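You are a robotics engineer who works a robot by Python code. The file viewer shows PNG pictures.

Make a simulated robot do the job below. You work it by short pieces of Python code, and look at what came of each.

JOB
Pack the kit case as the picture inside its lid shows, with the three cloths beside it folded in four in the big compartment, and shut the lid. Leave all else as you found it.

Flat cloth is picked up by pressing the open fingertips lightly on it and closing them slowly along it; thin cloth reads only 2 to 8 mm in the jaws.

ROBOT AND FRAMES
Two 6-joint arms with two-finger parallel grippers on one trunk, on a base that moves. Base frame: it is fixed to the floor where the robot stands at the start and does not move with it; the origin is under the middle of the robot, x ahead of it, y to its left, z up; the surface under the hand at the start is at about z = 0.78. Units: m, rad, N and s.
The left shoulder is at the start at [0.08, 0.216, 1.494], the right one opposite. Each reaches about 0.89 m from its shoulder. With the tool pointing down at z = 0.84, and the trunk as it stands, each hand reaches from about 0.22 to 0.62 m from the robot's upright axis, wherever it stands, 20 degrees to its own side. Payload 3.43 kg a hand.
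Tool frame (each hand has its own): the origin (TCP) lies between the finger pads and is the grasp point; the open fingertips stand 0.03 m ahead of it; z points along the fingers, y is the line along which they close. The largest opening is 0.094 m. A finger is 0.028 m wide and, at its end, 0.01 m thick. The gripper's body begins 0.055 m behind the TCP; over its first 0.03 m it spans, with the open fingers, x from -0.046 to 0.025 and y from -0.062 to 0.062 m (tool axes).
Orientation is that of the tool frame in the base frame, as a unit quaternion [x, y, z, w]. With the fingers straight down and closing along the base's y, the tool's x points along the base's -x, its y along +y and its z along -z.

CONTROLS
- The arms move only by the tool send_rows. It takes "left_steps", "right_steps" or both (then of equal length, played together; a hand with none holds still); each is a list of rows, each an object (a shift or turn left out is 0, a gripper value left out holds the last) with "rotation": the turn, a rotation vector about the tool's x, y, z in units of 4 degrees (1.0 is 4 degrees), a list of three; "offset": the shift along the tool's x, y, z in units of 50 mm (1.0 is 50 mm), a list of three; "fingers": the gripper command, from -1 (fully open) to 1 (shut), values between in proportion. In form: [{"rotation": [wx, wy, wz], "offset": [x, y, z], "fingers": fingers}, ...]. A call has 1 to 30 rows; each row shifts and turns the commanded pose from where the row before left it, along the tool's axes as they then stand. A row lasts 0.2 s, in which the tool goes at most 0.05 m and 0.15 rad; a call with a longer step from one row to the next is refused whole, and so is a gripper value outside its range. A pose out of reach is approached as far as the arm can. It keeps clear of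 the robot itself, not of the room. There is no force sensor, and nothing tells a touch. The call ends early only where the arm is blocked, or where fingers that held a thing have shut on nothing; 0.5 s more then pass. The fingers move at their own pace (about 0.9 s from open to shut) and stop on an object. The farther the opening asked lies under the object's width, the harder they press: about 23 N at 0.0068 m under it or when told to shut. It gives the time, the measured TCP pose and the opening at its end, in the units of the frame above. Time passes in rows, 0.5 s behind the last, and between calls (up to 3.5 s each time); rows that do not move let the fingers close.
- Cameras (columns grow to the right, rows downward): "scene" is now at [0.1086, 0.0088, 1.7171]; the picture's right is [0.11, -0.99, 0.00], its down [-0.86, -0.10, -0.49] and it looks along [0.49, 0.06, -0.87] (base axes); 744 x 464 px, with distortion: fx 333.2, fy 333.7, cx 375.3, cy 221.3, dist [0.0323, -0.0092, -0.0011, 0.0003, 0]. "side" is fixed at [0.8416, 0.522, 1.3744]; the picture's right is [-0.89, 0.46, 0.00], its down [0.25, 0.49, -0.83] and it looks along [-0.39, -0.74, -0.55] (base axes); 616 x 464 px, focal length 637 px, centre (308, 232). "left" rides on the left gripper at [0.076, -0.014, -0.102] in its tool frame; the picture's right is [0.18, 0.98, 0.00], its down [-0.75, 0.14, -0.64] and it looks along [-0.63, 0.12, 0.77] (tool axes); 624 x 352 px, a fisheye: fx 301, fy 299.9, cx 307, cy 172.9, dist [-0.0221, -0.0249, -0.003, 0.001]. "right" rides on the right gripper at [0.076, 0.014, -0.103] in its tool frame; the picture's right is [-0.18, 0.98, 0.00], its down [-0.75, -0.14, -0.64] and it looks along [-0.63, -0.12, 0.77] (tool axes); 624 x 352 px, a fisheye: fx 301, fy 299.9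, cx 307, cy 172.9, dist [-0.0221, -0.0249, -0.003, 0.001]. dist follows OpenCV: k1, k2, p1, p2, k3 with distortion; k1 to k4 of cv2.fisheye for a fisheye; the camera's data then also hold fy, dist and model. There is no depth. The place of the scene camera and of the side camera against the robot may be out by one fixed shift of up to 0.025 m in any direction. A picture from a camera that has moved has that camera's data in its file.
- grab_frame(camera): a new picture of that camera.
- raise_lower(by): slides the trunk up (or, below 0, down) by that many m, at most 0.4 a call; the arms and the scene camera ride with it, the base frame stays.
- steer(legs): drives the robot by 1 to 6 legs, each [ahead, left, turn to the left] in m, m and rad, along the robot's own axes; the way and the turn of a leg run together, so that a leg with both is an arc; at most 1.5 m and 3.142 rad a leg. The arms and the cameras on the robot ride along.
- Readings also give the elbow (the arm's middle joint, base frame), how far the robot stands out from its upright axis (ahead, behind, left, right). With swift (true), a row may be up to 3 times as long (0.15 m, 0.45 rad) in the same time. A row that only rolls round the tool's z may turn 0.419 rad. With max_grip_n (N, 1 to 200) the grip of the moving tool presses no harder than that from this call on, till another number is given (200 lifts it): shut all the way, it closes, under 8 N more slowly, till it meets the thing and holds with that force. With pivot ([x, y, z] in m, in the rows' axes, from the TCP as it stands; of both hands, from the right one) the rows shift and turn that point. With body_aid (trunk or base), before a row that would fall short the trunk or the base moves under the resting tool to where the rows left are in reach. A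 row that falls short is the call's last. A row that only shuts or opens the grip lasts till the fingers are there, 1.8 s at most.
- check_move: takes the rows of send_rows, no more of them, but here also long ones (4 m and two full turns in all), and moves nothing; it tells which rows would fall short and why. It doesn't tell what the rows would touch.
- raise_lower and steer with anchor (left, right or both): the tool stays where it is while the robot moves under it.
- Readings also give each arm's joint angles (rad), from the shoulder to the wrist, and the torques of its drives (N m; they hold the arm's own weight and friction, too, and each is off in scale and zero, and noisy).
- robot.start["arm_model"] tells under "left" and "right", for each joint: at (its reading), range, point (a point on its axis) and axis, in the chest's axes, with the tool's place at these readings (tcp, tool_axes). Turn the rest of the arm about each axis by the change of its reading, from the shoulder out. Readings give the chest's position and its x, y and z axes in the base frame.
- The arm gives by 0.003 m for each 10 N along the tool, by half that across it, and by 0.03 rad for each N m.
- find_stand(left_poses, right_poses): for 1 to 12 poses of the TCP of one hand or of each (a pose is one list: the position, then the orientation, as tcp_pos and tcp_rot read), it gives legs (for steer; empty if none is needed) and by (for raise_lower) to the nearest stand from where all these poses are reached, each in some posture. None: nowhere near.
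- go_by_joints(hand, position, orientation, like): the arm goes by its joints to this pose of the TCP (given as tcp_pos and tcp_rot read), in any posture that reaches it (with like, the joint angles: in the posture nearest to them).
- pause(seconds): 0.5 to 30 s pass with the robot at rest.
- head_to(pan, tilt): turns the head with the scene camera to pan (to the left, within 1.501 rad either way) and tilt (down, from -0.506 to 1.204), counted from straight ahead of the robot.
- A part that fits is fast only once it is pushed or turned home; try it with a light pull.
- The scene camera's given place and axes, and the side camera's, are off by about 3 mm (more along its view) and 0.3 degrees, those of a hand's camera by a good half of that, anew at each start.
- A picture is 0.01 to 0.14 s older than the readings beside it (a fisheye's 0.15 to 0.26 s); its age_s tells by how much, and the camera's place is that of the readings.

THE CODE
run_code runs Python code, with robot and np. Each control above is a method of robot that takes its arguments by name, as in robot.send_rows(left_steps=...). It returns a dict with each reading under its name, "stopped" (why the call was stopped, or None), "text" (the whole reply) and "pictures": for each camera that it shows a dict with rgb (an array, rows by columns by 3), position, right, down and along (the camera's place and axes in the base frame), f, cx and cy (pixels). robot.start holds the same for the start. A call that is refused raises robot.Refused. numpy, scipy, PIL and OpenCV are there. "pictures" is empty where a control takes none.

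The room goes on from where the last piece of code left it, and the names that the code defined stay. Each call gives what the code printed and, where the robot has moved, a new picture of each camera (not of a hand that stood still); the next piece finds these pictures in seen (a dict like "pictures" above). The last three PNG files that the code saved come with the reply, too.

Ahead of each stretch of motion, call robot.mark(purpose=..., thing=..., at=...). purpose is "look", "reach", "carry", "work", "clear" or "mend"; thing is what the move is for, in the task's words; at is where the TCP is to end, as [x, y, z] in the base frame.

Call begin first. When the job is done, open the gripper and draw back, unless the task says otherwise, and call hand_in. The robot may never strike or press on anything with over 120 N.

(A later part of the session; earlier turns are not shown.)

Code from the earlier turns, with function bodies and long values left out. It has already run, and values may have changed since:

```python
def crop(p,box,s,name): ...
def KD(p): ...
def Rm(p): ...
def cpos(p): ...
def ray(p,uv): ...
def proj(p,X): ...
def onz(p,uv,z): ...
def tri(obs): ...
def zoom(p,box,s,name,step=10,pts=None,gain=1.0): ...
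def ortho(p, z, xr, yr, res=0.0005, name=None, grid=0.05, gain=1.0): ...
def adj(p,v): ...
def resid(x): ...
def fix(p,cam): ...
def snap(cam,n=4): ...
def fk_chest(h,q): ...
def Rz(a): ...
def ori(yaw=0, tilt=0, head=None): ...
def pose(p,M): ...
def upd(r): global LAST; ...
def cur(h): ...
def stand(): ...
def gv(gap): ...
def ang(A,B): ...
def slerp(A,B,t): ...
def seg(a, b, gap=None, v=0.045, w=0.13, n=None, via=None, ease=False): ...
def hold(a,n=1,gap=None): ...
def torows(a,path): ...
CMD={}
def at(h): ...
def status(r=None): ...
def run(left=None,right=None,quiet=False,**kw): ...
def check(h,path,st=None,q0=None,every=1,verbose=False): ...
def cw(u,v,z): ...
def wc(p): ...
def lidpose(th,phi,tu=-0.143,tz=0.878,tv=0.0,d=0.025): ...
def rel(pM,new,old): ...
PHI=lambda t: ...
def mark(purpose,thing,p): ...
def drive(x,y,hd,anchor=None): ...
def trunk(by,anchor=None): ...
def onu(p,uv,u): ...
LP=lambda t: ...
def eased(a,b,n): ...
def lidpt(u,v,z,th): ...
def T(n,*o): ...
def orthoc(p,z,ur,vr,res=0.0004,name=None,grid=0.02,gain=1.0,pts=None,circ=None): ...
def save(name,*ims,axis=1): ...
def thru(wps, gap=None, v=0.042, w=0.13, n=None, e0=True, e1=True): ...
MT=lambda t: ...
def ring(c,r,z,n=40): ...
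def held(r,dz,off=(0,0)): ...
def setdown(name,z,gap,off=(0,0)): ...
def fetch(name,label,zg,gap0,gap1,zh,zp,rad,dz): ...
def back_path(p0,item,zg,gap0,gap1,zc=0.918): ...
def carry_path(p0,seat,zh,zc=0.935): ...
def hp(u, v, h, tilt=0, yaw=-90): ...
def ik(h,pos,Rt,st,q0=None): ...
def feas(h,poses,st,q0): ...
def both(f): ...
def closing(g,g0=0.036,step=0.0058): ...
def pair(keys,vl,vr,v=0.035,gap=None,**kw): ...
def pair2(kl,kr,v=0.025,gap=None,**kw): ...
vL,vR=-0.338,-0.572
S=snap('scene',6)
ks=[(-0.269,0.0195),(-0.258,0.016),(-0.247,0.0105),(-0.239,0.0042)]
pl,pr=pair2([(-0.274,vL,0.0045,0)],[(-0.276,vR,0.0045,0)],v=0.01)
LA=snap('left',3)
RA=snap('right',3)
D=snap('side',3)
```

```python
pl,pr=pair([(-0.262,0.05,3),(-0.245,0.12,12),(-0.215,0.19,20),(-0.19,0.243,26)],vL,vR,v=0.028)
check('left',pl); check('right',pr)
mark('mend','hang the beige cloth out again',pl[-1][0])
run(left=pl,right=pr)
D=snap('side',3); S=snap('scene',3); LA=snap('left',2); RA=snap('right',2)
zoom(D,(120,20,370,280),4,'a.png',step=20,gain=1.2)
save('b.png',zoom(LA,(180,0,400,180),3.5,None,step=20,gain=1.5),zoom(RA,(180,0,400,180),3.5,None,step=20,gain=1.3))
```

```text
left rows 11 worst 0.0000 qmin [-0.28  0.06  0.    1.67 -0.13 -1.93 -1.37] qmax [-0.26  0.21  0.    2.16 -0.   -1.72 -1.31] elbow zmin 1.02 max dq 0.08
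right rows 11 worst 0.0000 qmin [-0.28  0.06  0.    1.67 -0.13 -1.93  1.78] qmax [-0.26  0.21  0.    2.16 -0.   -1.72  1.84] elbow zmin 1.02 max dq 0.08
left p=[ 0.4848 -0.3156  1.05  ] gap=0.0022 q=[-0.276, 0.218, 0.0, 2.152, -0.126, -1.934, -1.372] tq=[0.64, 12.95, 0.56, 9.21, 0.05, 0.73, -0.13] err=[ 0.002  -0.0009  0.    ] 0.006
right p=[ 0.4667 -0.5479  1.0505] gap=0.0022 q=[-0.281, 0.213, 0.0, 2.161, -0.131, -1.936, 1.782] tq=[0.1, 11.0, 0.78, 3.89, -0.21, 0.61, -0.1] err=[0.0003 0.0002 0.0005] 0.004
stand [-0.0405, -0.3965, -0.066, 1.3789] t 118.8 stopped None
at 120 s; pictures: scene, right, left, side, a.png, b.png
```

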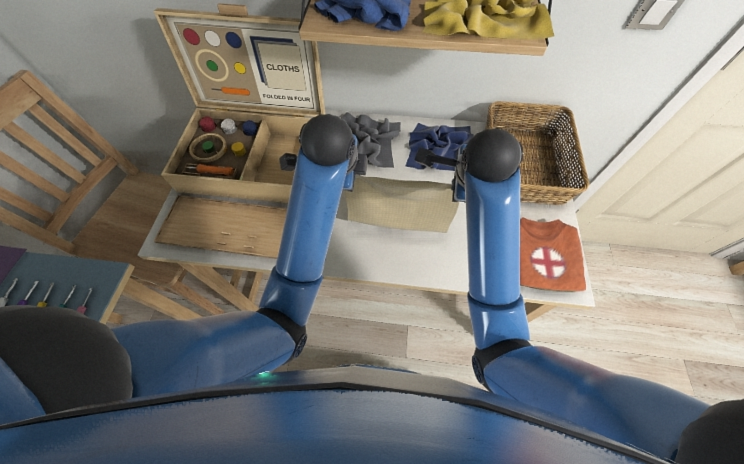

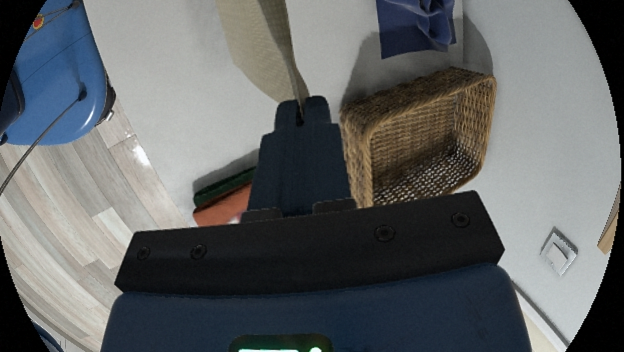

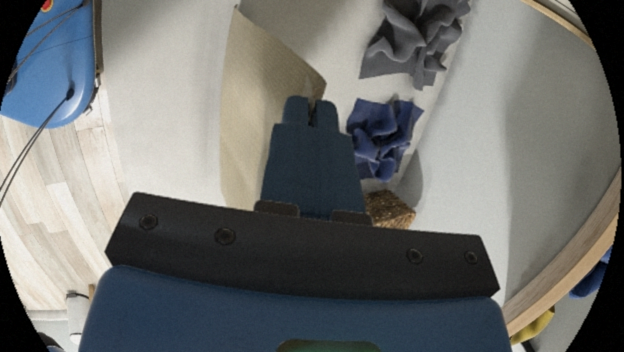

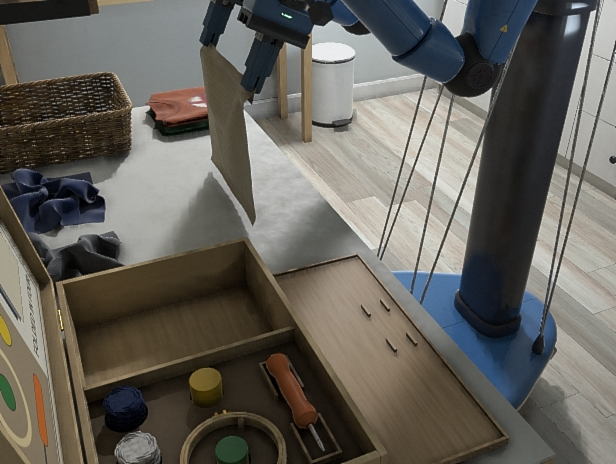

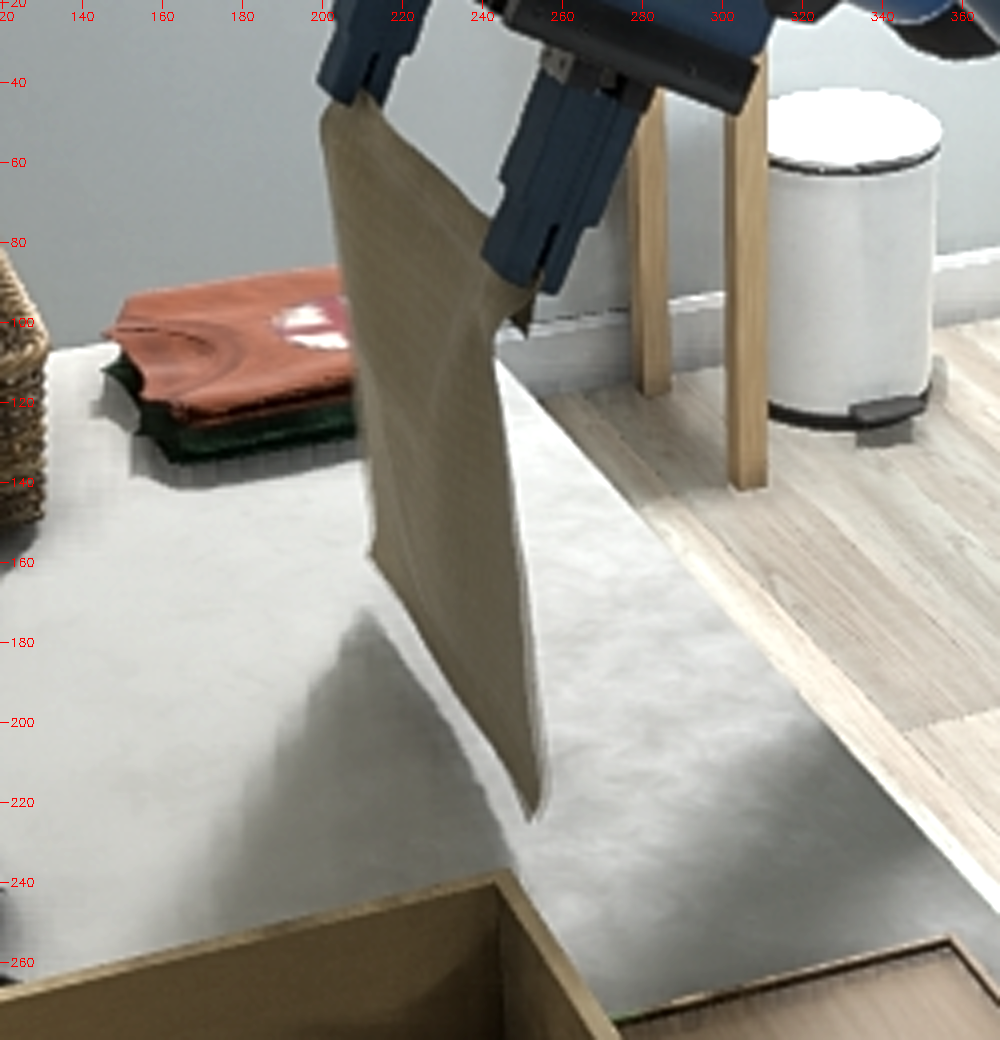

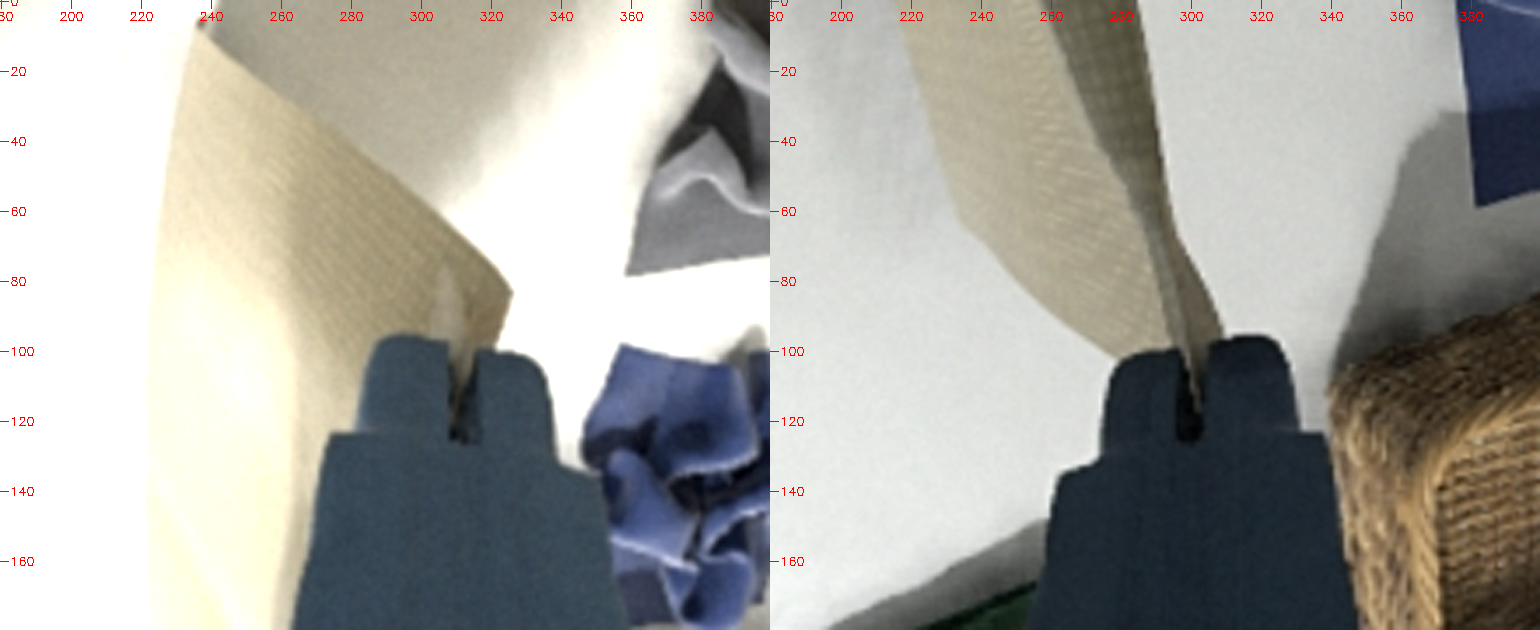

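```python
D=snap('side',2); S=snap('scene',2); LA=snap('left',2); RA=snap('right',2)
save('a.png',zoom(D,(190,140,290,240),6,None,step=10,gain=1.2),zoom(S,(330,160,480,260),6,None,step=10))
T('bl',(D,(252,225)),(LA,(236,6)))
T('br',(D,(211.5,158)),(RA,(234,63)))
```

```text
bl [ 0.5117 -0.2988  0.7995] [-0.1754 -0.3201  0.7995] [[0.3, 0.1], [0.4, 0.3]]
br [ 0.4842 -0.5698  0.7941] [-0.1839 -0.5924  0.7941] [[-1.1, -0.2], [-1.7, -0.1]]
at 120 s; pictures: a.png
```

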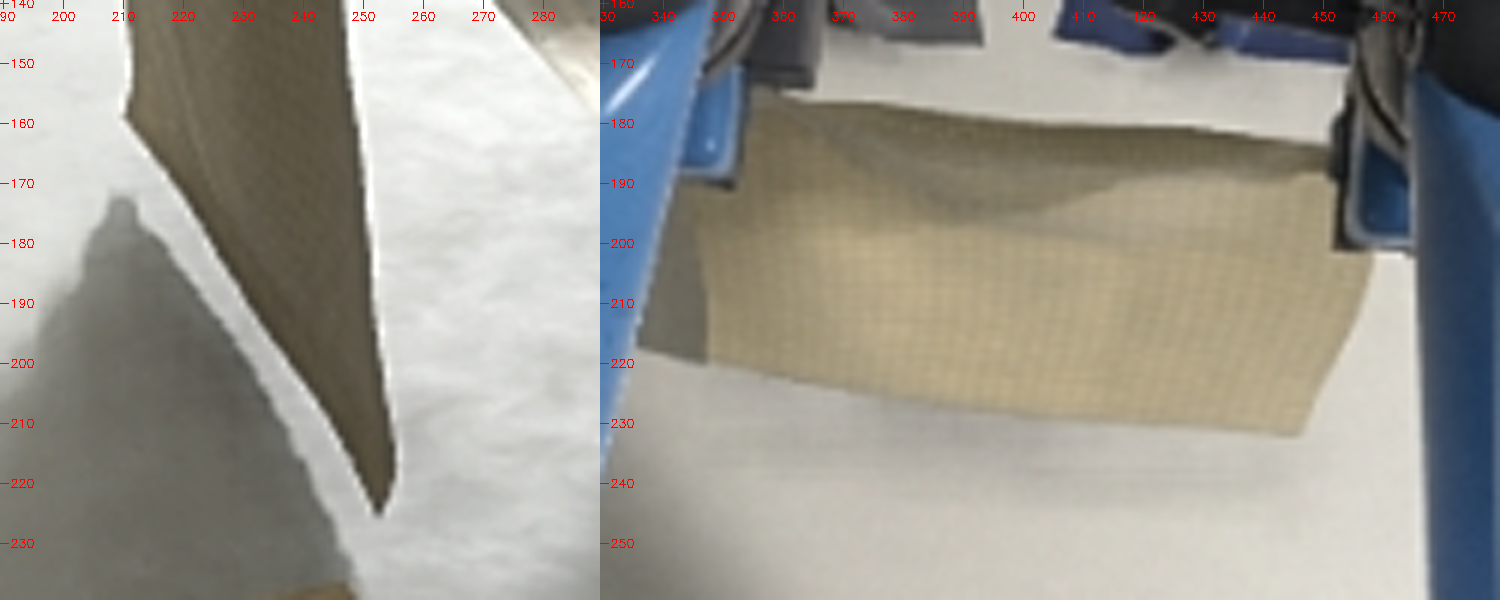

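```python
pl,pr=pair([(-0.192,0.230,25),(-0.213,0.215,24),(-0.268,0.158,17),(-0.33,0.088,6)],vL,vR,v=0.02)
check('left',pl); check('right',pr)
mark('work','lay down the lower half of the beige cloth',pl[-1][0])
run(left=pl,right=pr)
D=snap('side',3); S=snap('scene',3); LA=snap('left',2); RA=snap('right',2)
zoom(D,(170,80,400,280),4,'a.png',step=20,gain=1.3)
save('b.png',orthoc(S,0.781,(-0.38,-0.1),(-0.65,-0.25),0.0005,grid=0.02),orthoc(D,0.781,(-0.38,-0.1),(-0.65,-0.25),0.0005,grid=0.02,gain=1.3))
```

```text
left rows 12 worst 0.0000 qmin [-0.33 -0.12  0.    2.08 -0.12 -1.91 -1.36] qmax [-0.28  0.2   0.    2.18 -0.04 -1.86 -1.25] elbow zmin 1.01 max dq 0.04
right rows 12 worst 0.0000 qmin [-0.33 -0.12  0.    2.08 -0.12 -1.91  1.78] qmax [-0.27  0.2   0.    2.18 -0.04 -1.86  1.9 ] elbow zmin 1.01 max dq 0.04
left p=[ 0.3537 -0.3065  0.898 ] gap=0.0022 q=[-0.332, -0.115, 0.0, 2.079, -0.037, -1.871, -1.253] tq=[0.31, 8.66, 0.64, 9.89, 0.06, 0.33, -0.13] err=[ 0.0006 -0.0009  0.0002] 0.007
right p=[ 0.3365 -0.5395  0.8978] gap=0.0022 q=[-0.339, -0.122, 0.0, 2.084, -0.038, -1.864, 1.899] tq=[0.86, 7.0, 0.79, 4.47, -0.05, 0.05, -0.2] err=[-0.0003 -0.0004 -0.    ] 0.002
stand [-0.0405, -0.3965, -0.066, 1.379] t 122.6 stopped None
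at 123 s; pictures: scene, right, left, side, a.png, b.png
```

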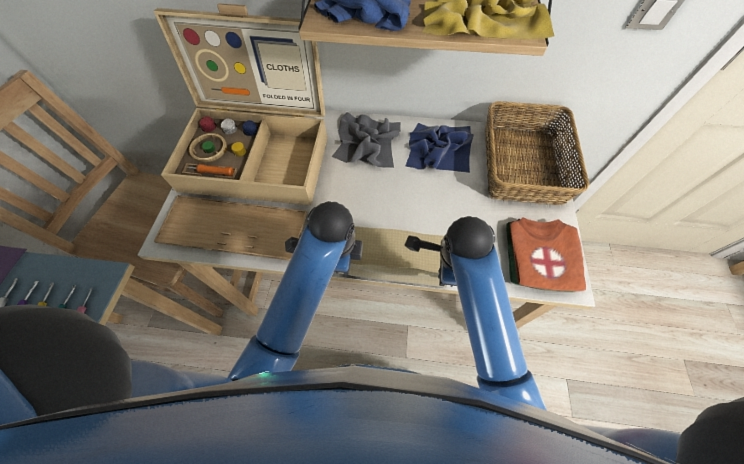

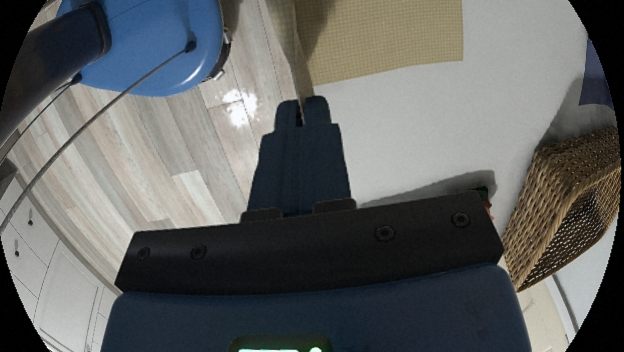

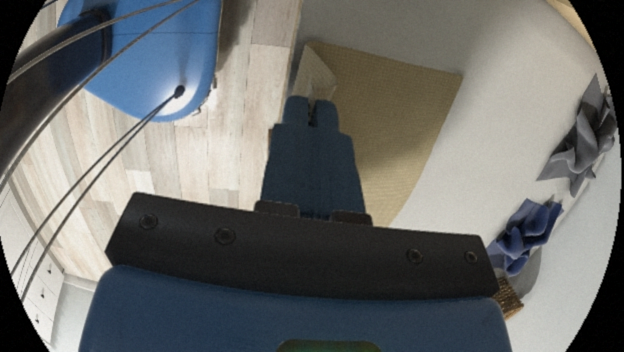

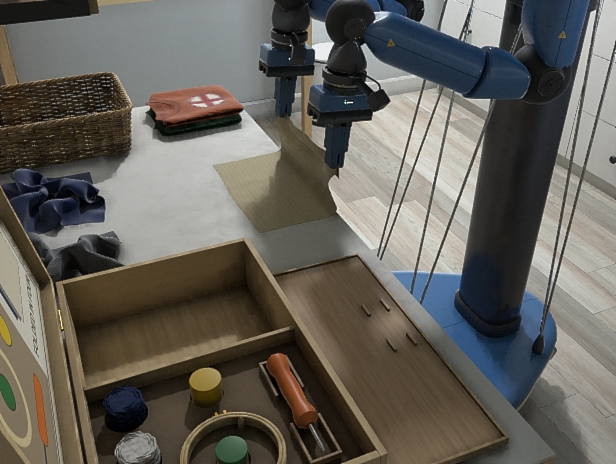

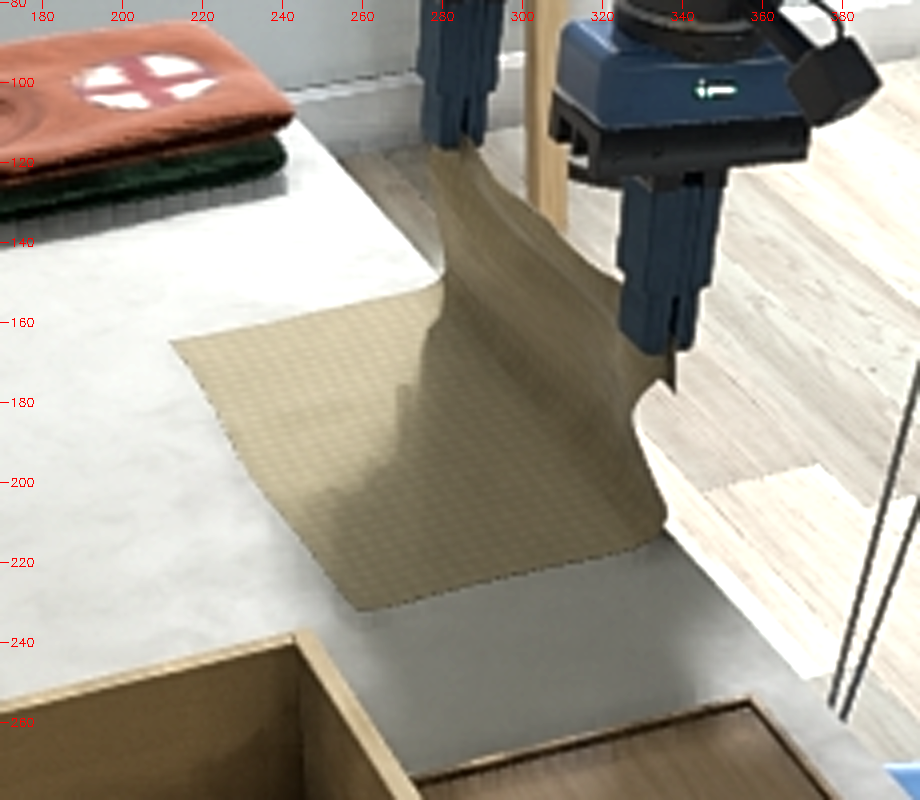

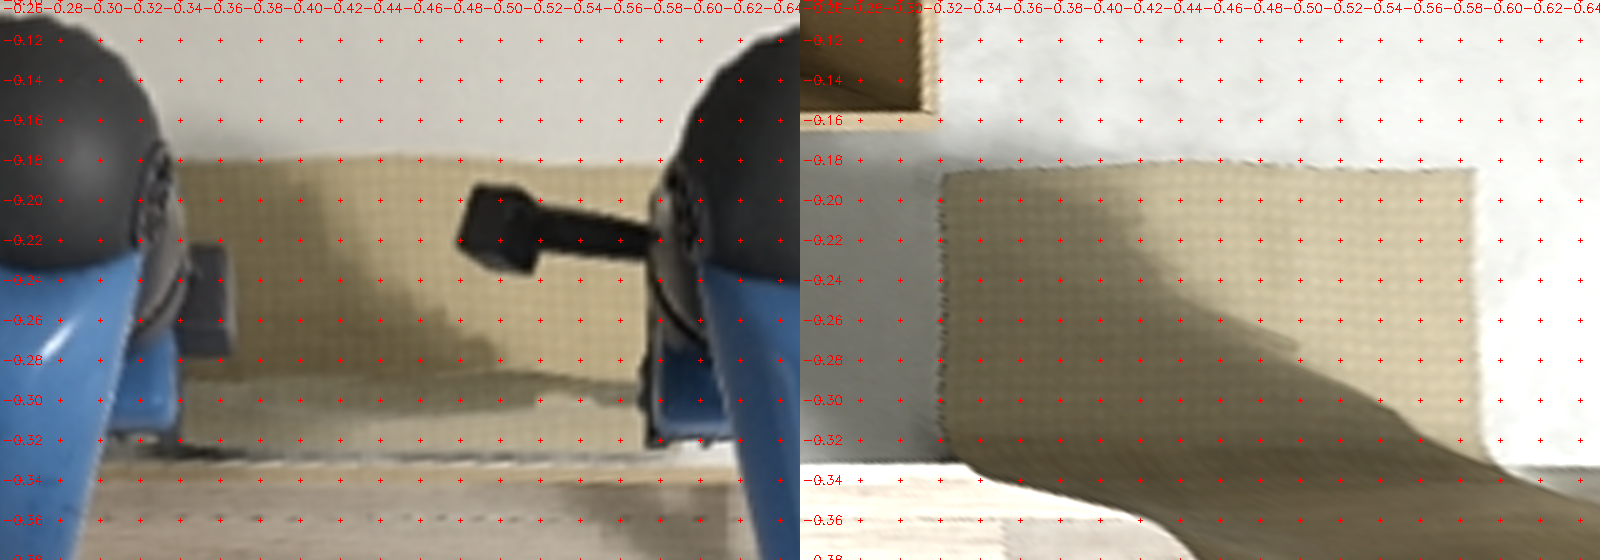

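```python
pl,pr=pair([(-0.295,0.086,2),(-0.26,0.056,0),(-0.229,0.016,0)],vL,vR,v=0.02)
check('left',pl); check('right',pr)
mark('work','fold the beige cloth in half',pl[-1][0])
run(left=pl,right=pr)
LA=snap('left',2); RA=snap('right',2); D=snap('side',2)
save('a.png',zoom(LA,(160,20,420,200),3,None,step=20,gain=1.6),zoom(RA,(160,0,420,180),3,None,step=20,gain=1.3))
zoom(D,(200,130,340,250),7,'b.png',step=20,gain=1.5);
```

```text
left rows 9 worst 0.0000 qmin [-0.32 -0.08  0.    1.5  -0.03 -1.92 -1.34] qmax [-0.24  0.19  0.    2.04  0.   -1.69 -1.27] elbow zmin 1.01 max dq 0.08
right rows 9 worst 0.0000 qmin [-0.32 -0.08  0.    1.51 -0.03 -1.92  1.81] qmax [-0.23  0.18  0.    2.04 -0.   -1.69  1.88] elbow zmin 1.01 max dq 0.08
left p=[ 0.458  -0.3127  0.8259] gap=0.0022 q=[-0.236, 0.185, 0.0, 1.506, -0.003, -1.695, -1.339] tq=[0.89, 12.97, 0.66, 10.84, 0.16, 0.23, -0.12] err=[ 0.001   0.0002 -0.0001] 0.006
right p=[ 0.4403 -0.5466  0.8262] gap=0.0022 q=[-0.241, 0.18, 0.0, 1.515, -0.005, -1.695, 1.813] tq=[0.8, 11.37, 0.82, 4.84, -0.01, 0.04, -0.18] err=[-0.0004 -0.0003  0.0002] 0.006
stand [-0.0405, -0.3965, -0.066, 1.379] t 125.0 stopped None
at 125 s; pictures: scene, right, left, side, a.png, b.png
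```

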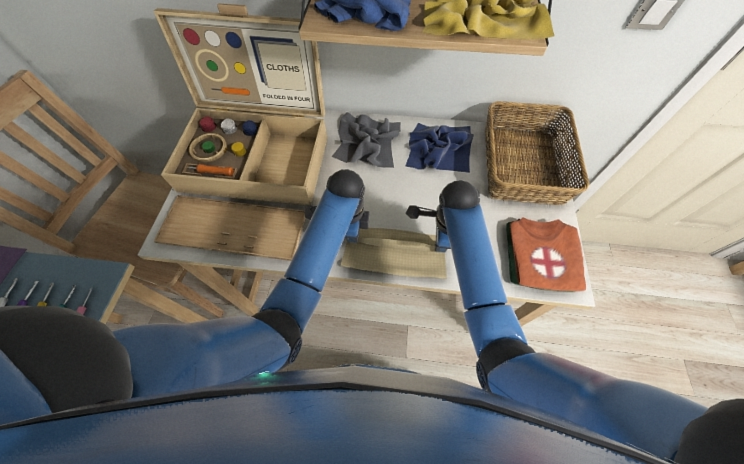

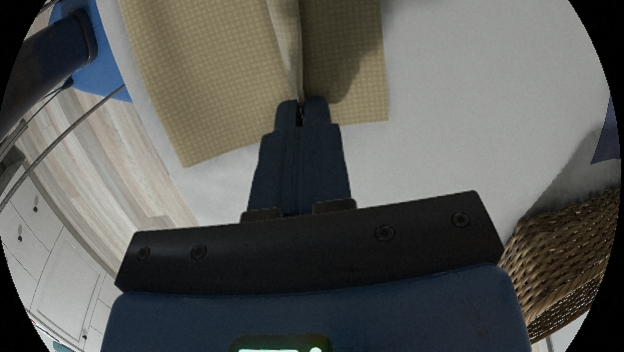

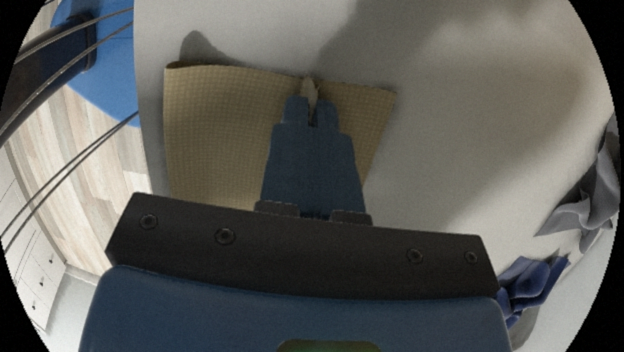

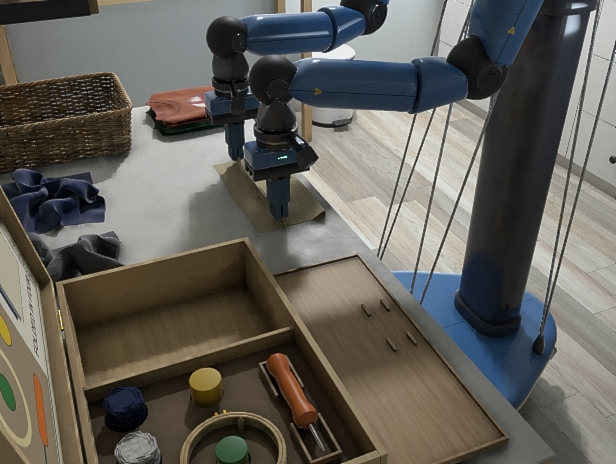

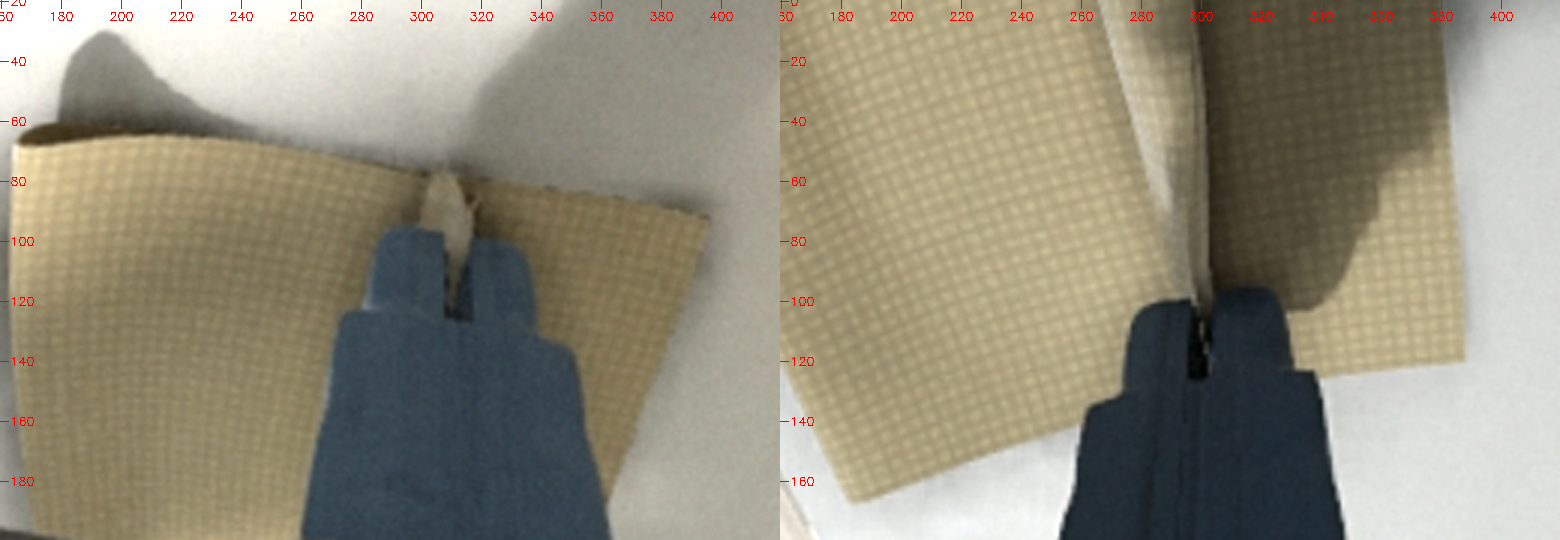

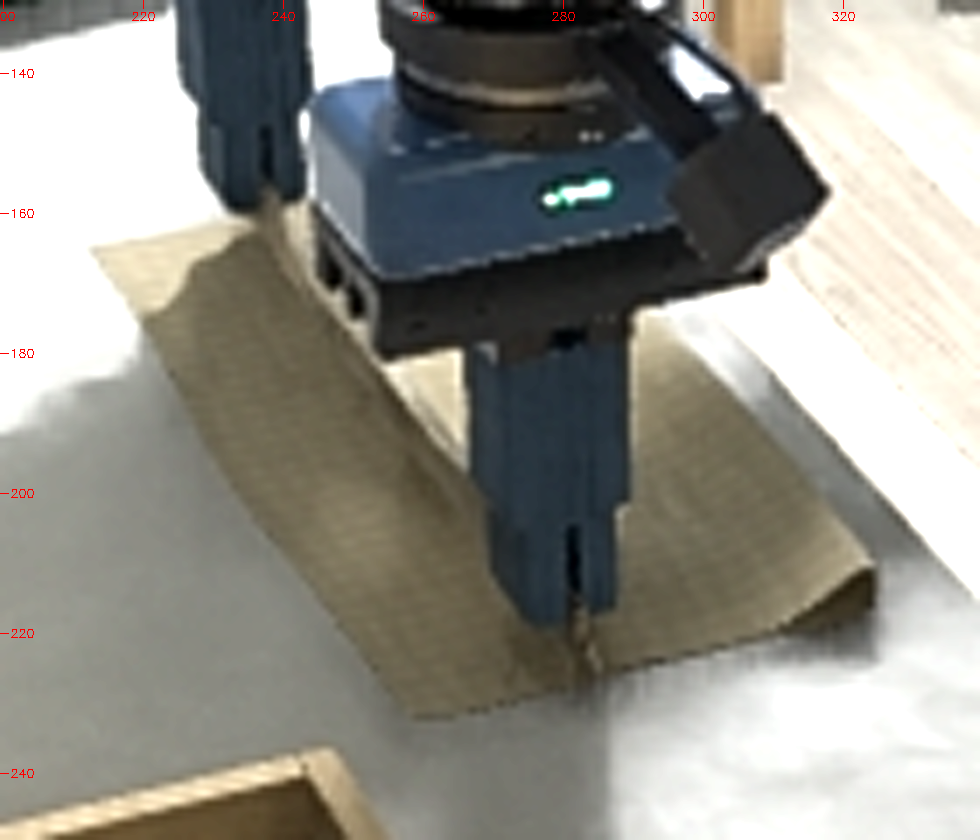

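```python
a,b=at('left'),at('right')
pl=hold(a,1,0.06)+thru([a,hp(-0.215,vL,0.07,0)],v=0.03); pr=hold(b,1,0.06)+thru([b,hp(-0.215,vR,0.07,0)],v=0.03)
mark('clear','beige cloth',pl[-1][0])
run(left=pl,right=pr)
LA=snap('left',2); RA=snap('right',2); D=snap('side',2); S=snap('scene',3)
save('a.png',zoom(LA,(160,0,420,180),3,None,step=20,gain=1.6),zoom(RA,(160,0,420,180),3,None,step=20,gain=1.3))
zoom(D,(200,130,340,250),7,'b.png',step=20,gain=1.5);
```

```text
left p=[ 0.4719 -0.3141  0.88  ] gap=0.0596 q=[-0.229, 0.236, 0.0, 1.607, -0.003, -1.847, -1.346] tq=[0.94, 14.57, 0.49, 9.47, 0.17, 0.1, -0.11] err=[ 0.001  -0.0002 -0.    ] 0.006
right p=[ 0.4548 -0.547   0.88  ] gap=0.0603 q=[-0.234, 0.232, 0.0, 1.613, -0.005, -1.847, 1.805] tq=[1.24, 12.61, 0.69, 4.47, -0.03, 0.03, -0.2] err=[ 0.0002  0.0003 -0.    ] 0.006
stand [-0.0405, -0.3965, -0.066, 1.3789] t 127.3 stopped None
at 127 s; pictures: scene, right, left, side, a.png, b.png
```

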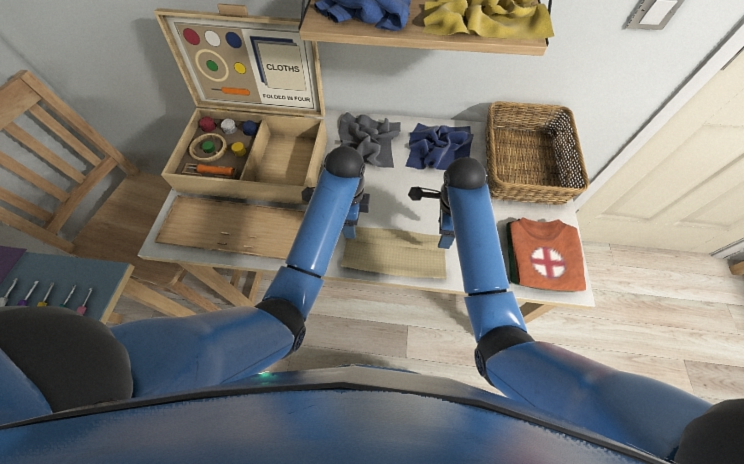

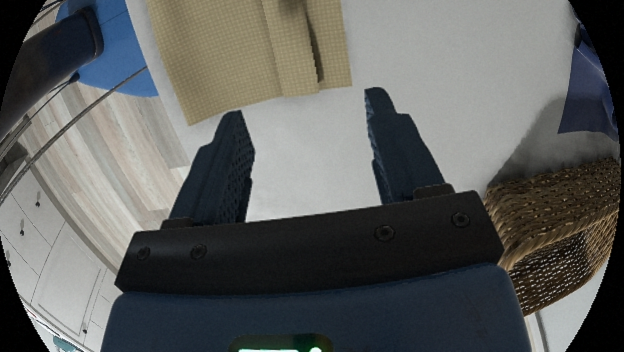

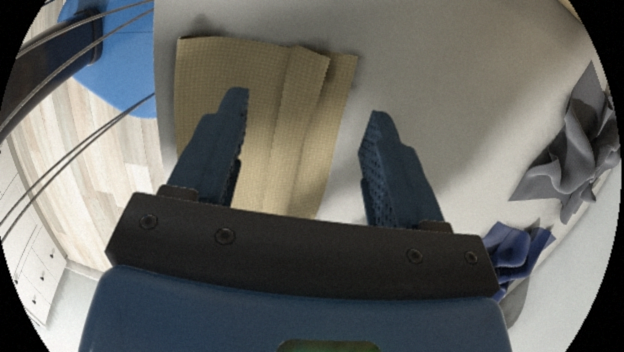

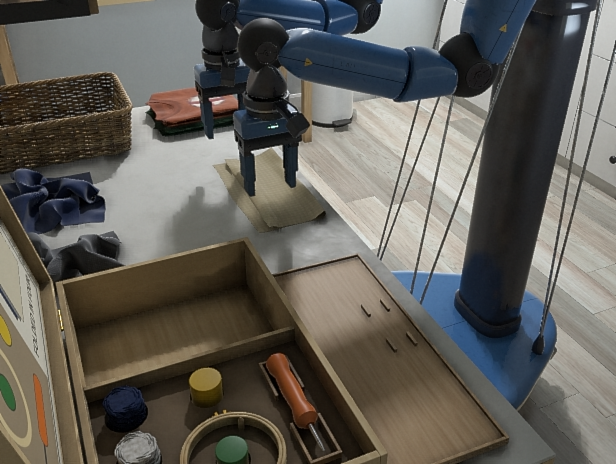

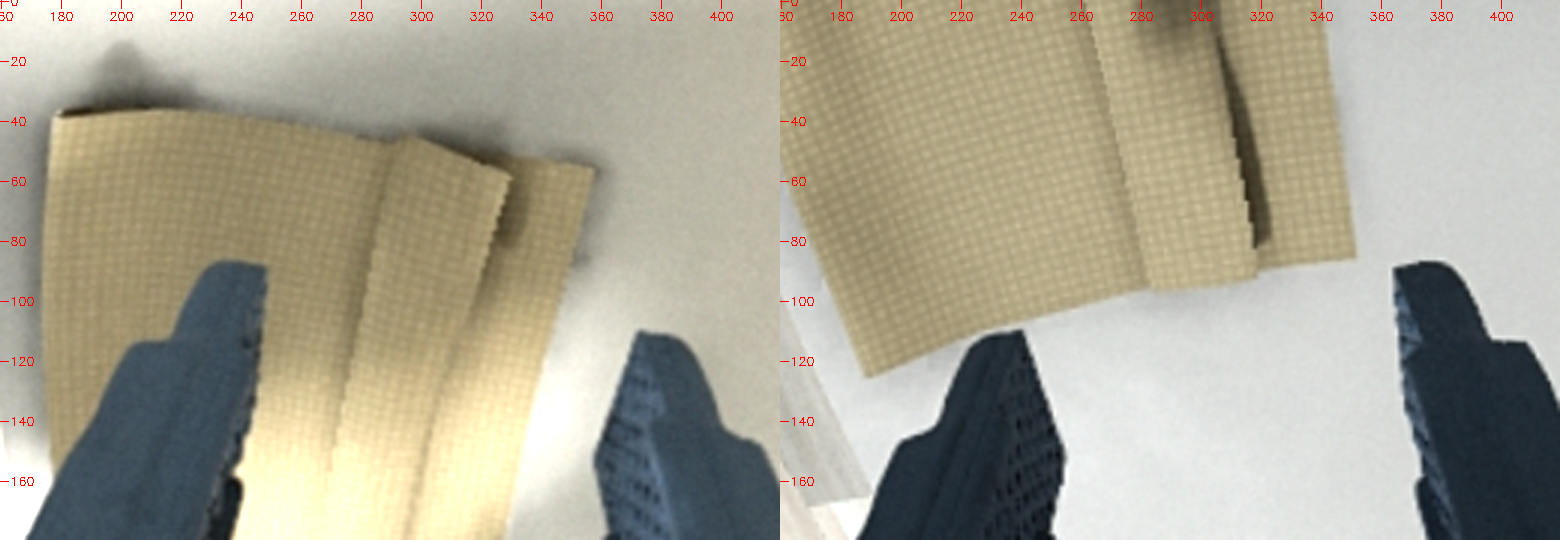

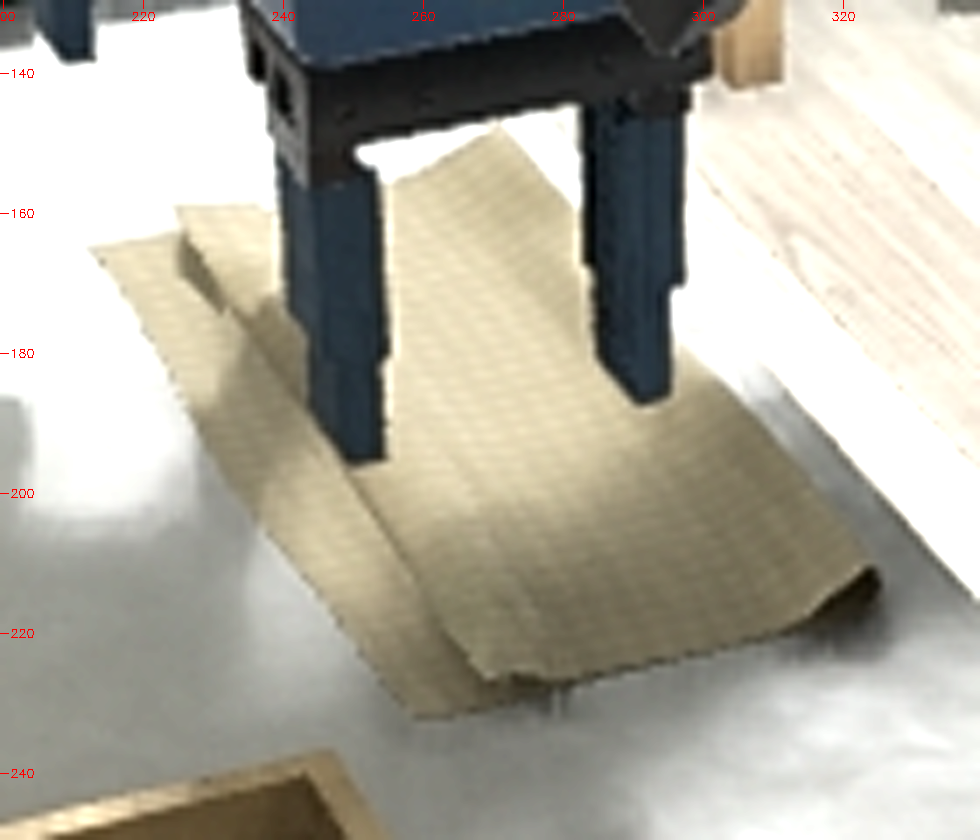

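```python
LA=snap('left',8); RA=snap('right',8); D=snap('side',8)
save('a.png',orthoc(LA,0.783,(-0.33,-0.17),(-0.42,-0.30),0.00017,grid=0.01,gain=1.5),orthoc(RA,0.783,(-0.33,-0.17),(-0.61,-0.51),0.00017,grid=0.01,gain=1.2))
save('b.png',zoom(D,(250,200,335,240),14,None,step=10,gain=2.0),zoom(LA,(275,30,360,70),14,None,step=10,gain=2.0),axis=0)
```

```text
at 127 s; pictures: a.png, b.png
```

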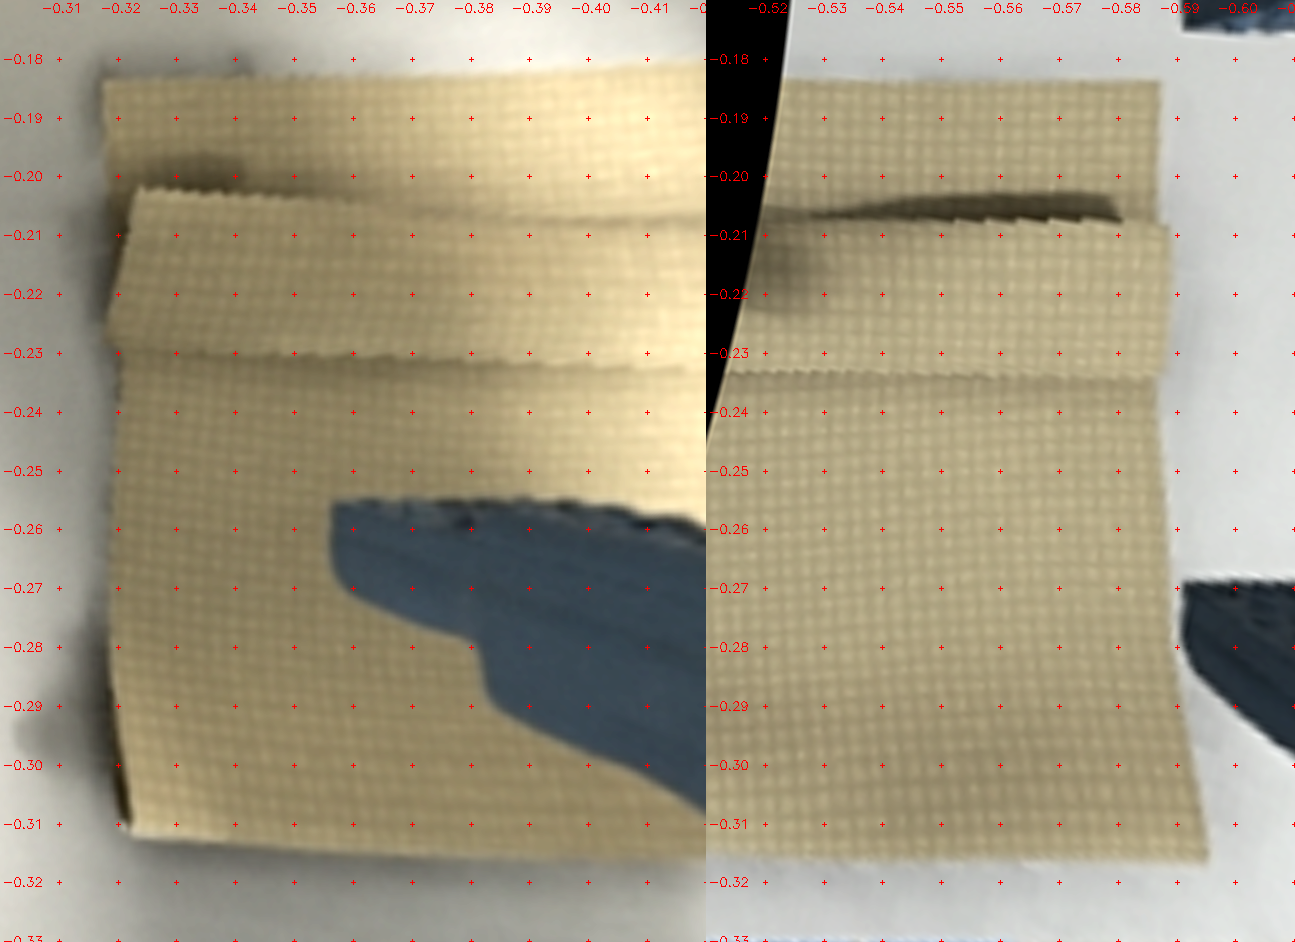

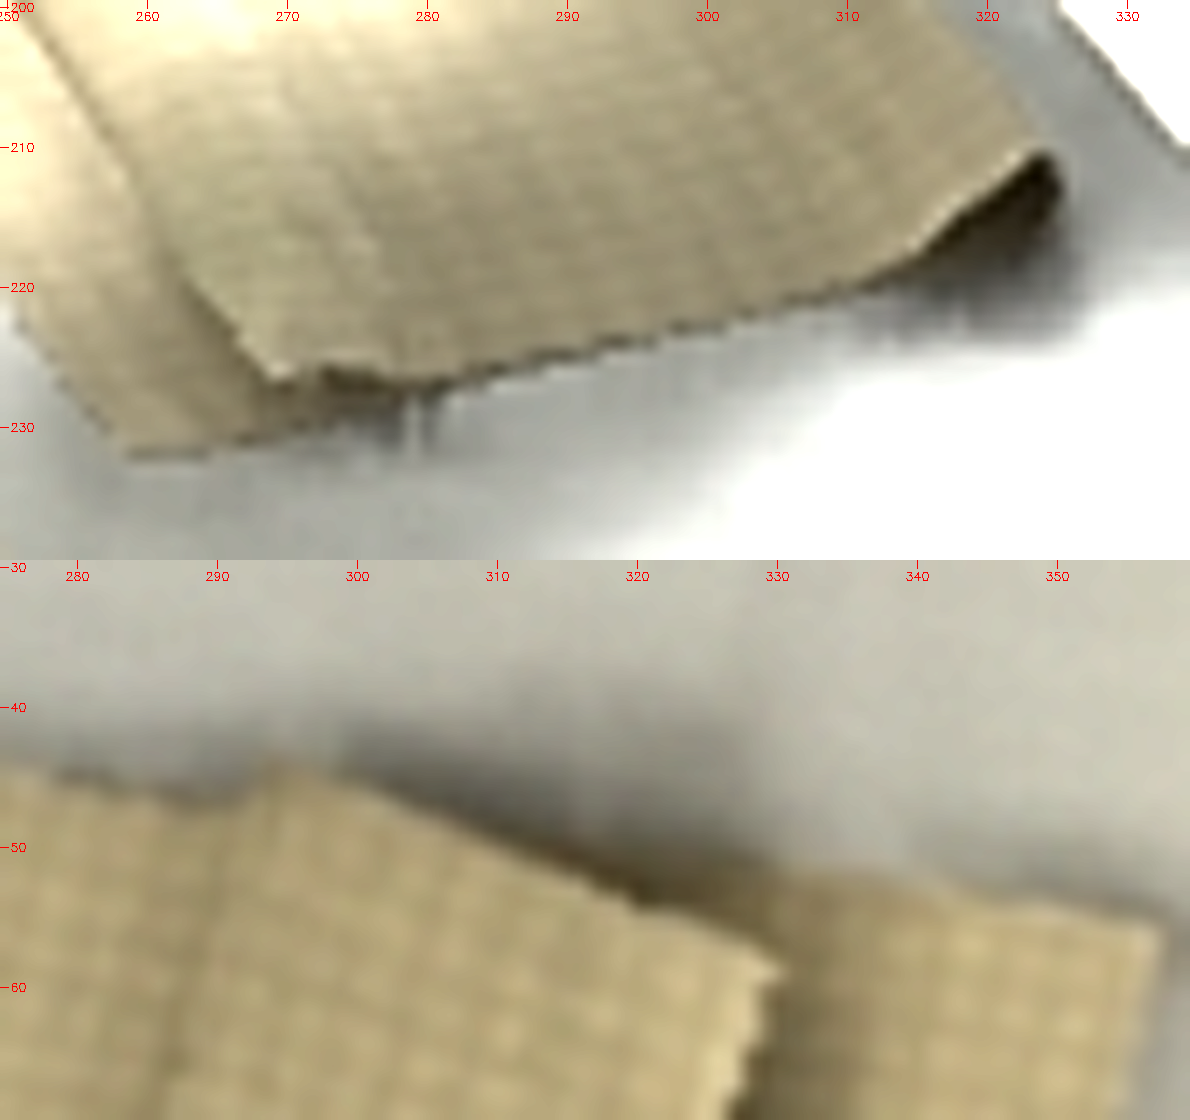

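```python
CMD.clear(); vL,vR=-0.338,-0.572
gl,gr=hp(-0.302,vL,0.0005),hp(-0.305,vR,0.0005)
mark('mend','middle fold of the beige cloth',gl[0])
pl,pr=pair2([(-0.285,vL,0.05,0),(-0.302,vL,0.025,0),(-0.302,vL,0.0005,0)],[(-0.287,vR,0.05,0),(-0.305,vR,0.025,0),(-0.305,vR,0.0005,0)],v=0.025,gap=0.03)
run(left=pl+hold(gl,1),right=pr+hold(gr,1))
LA=snap('left',2); RA=snap('right',2)
save('a.png',zoom(LA,(200,30,420,200),3.5,None,step=20,gain=1.6),zoom(RA,(200,30,420,200),3.5,None,step=20,gain=1.4))
```

```text
left p=[ 0.384  -0.3082  0.8119] gap=0.0300 q=[-0.284, -0.014, 0.0, 1.702, -0.003, -1.689, -1.29] tq=[0.01, 7.76, 0.72, 8.4, 0.26, 0.06, -0.1] err=[-0.0002 -0.0004  0.0014] 0.004
right p=[ 0.3644 -0.5413  0.8121] gap=0.0307 q=[-0.288, -0.026, 0.0, 1.716, 0.002, -1.684, 1.862] tq=[0.58, 7.01, 0.87, 3.42, 0.08, -0.03, -0.17] err=[-0.0004 -0.0003  0.0016] 0.004
stand [-0.0405, -0.3965, -0.066, 1.3791] t 129.1 stopped None
at 129 s; pictures: scene, right, left, side, a.png
```

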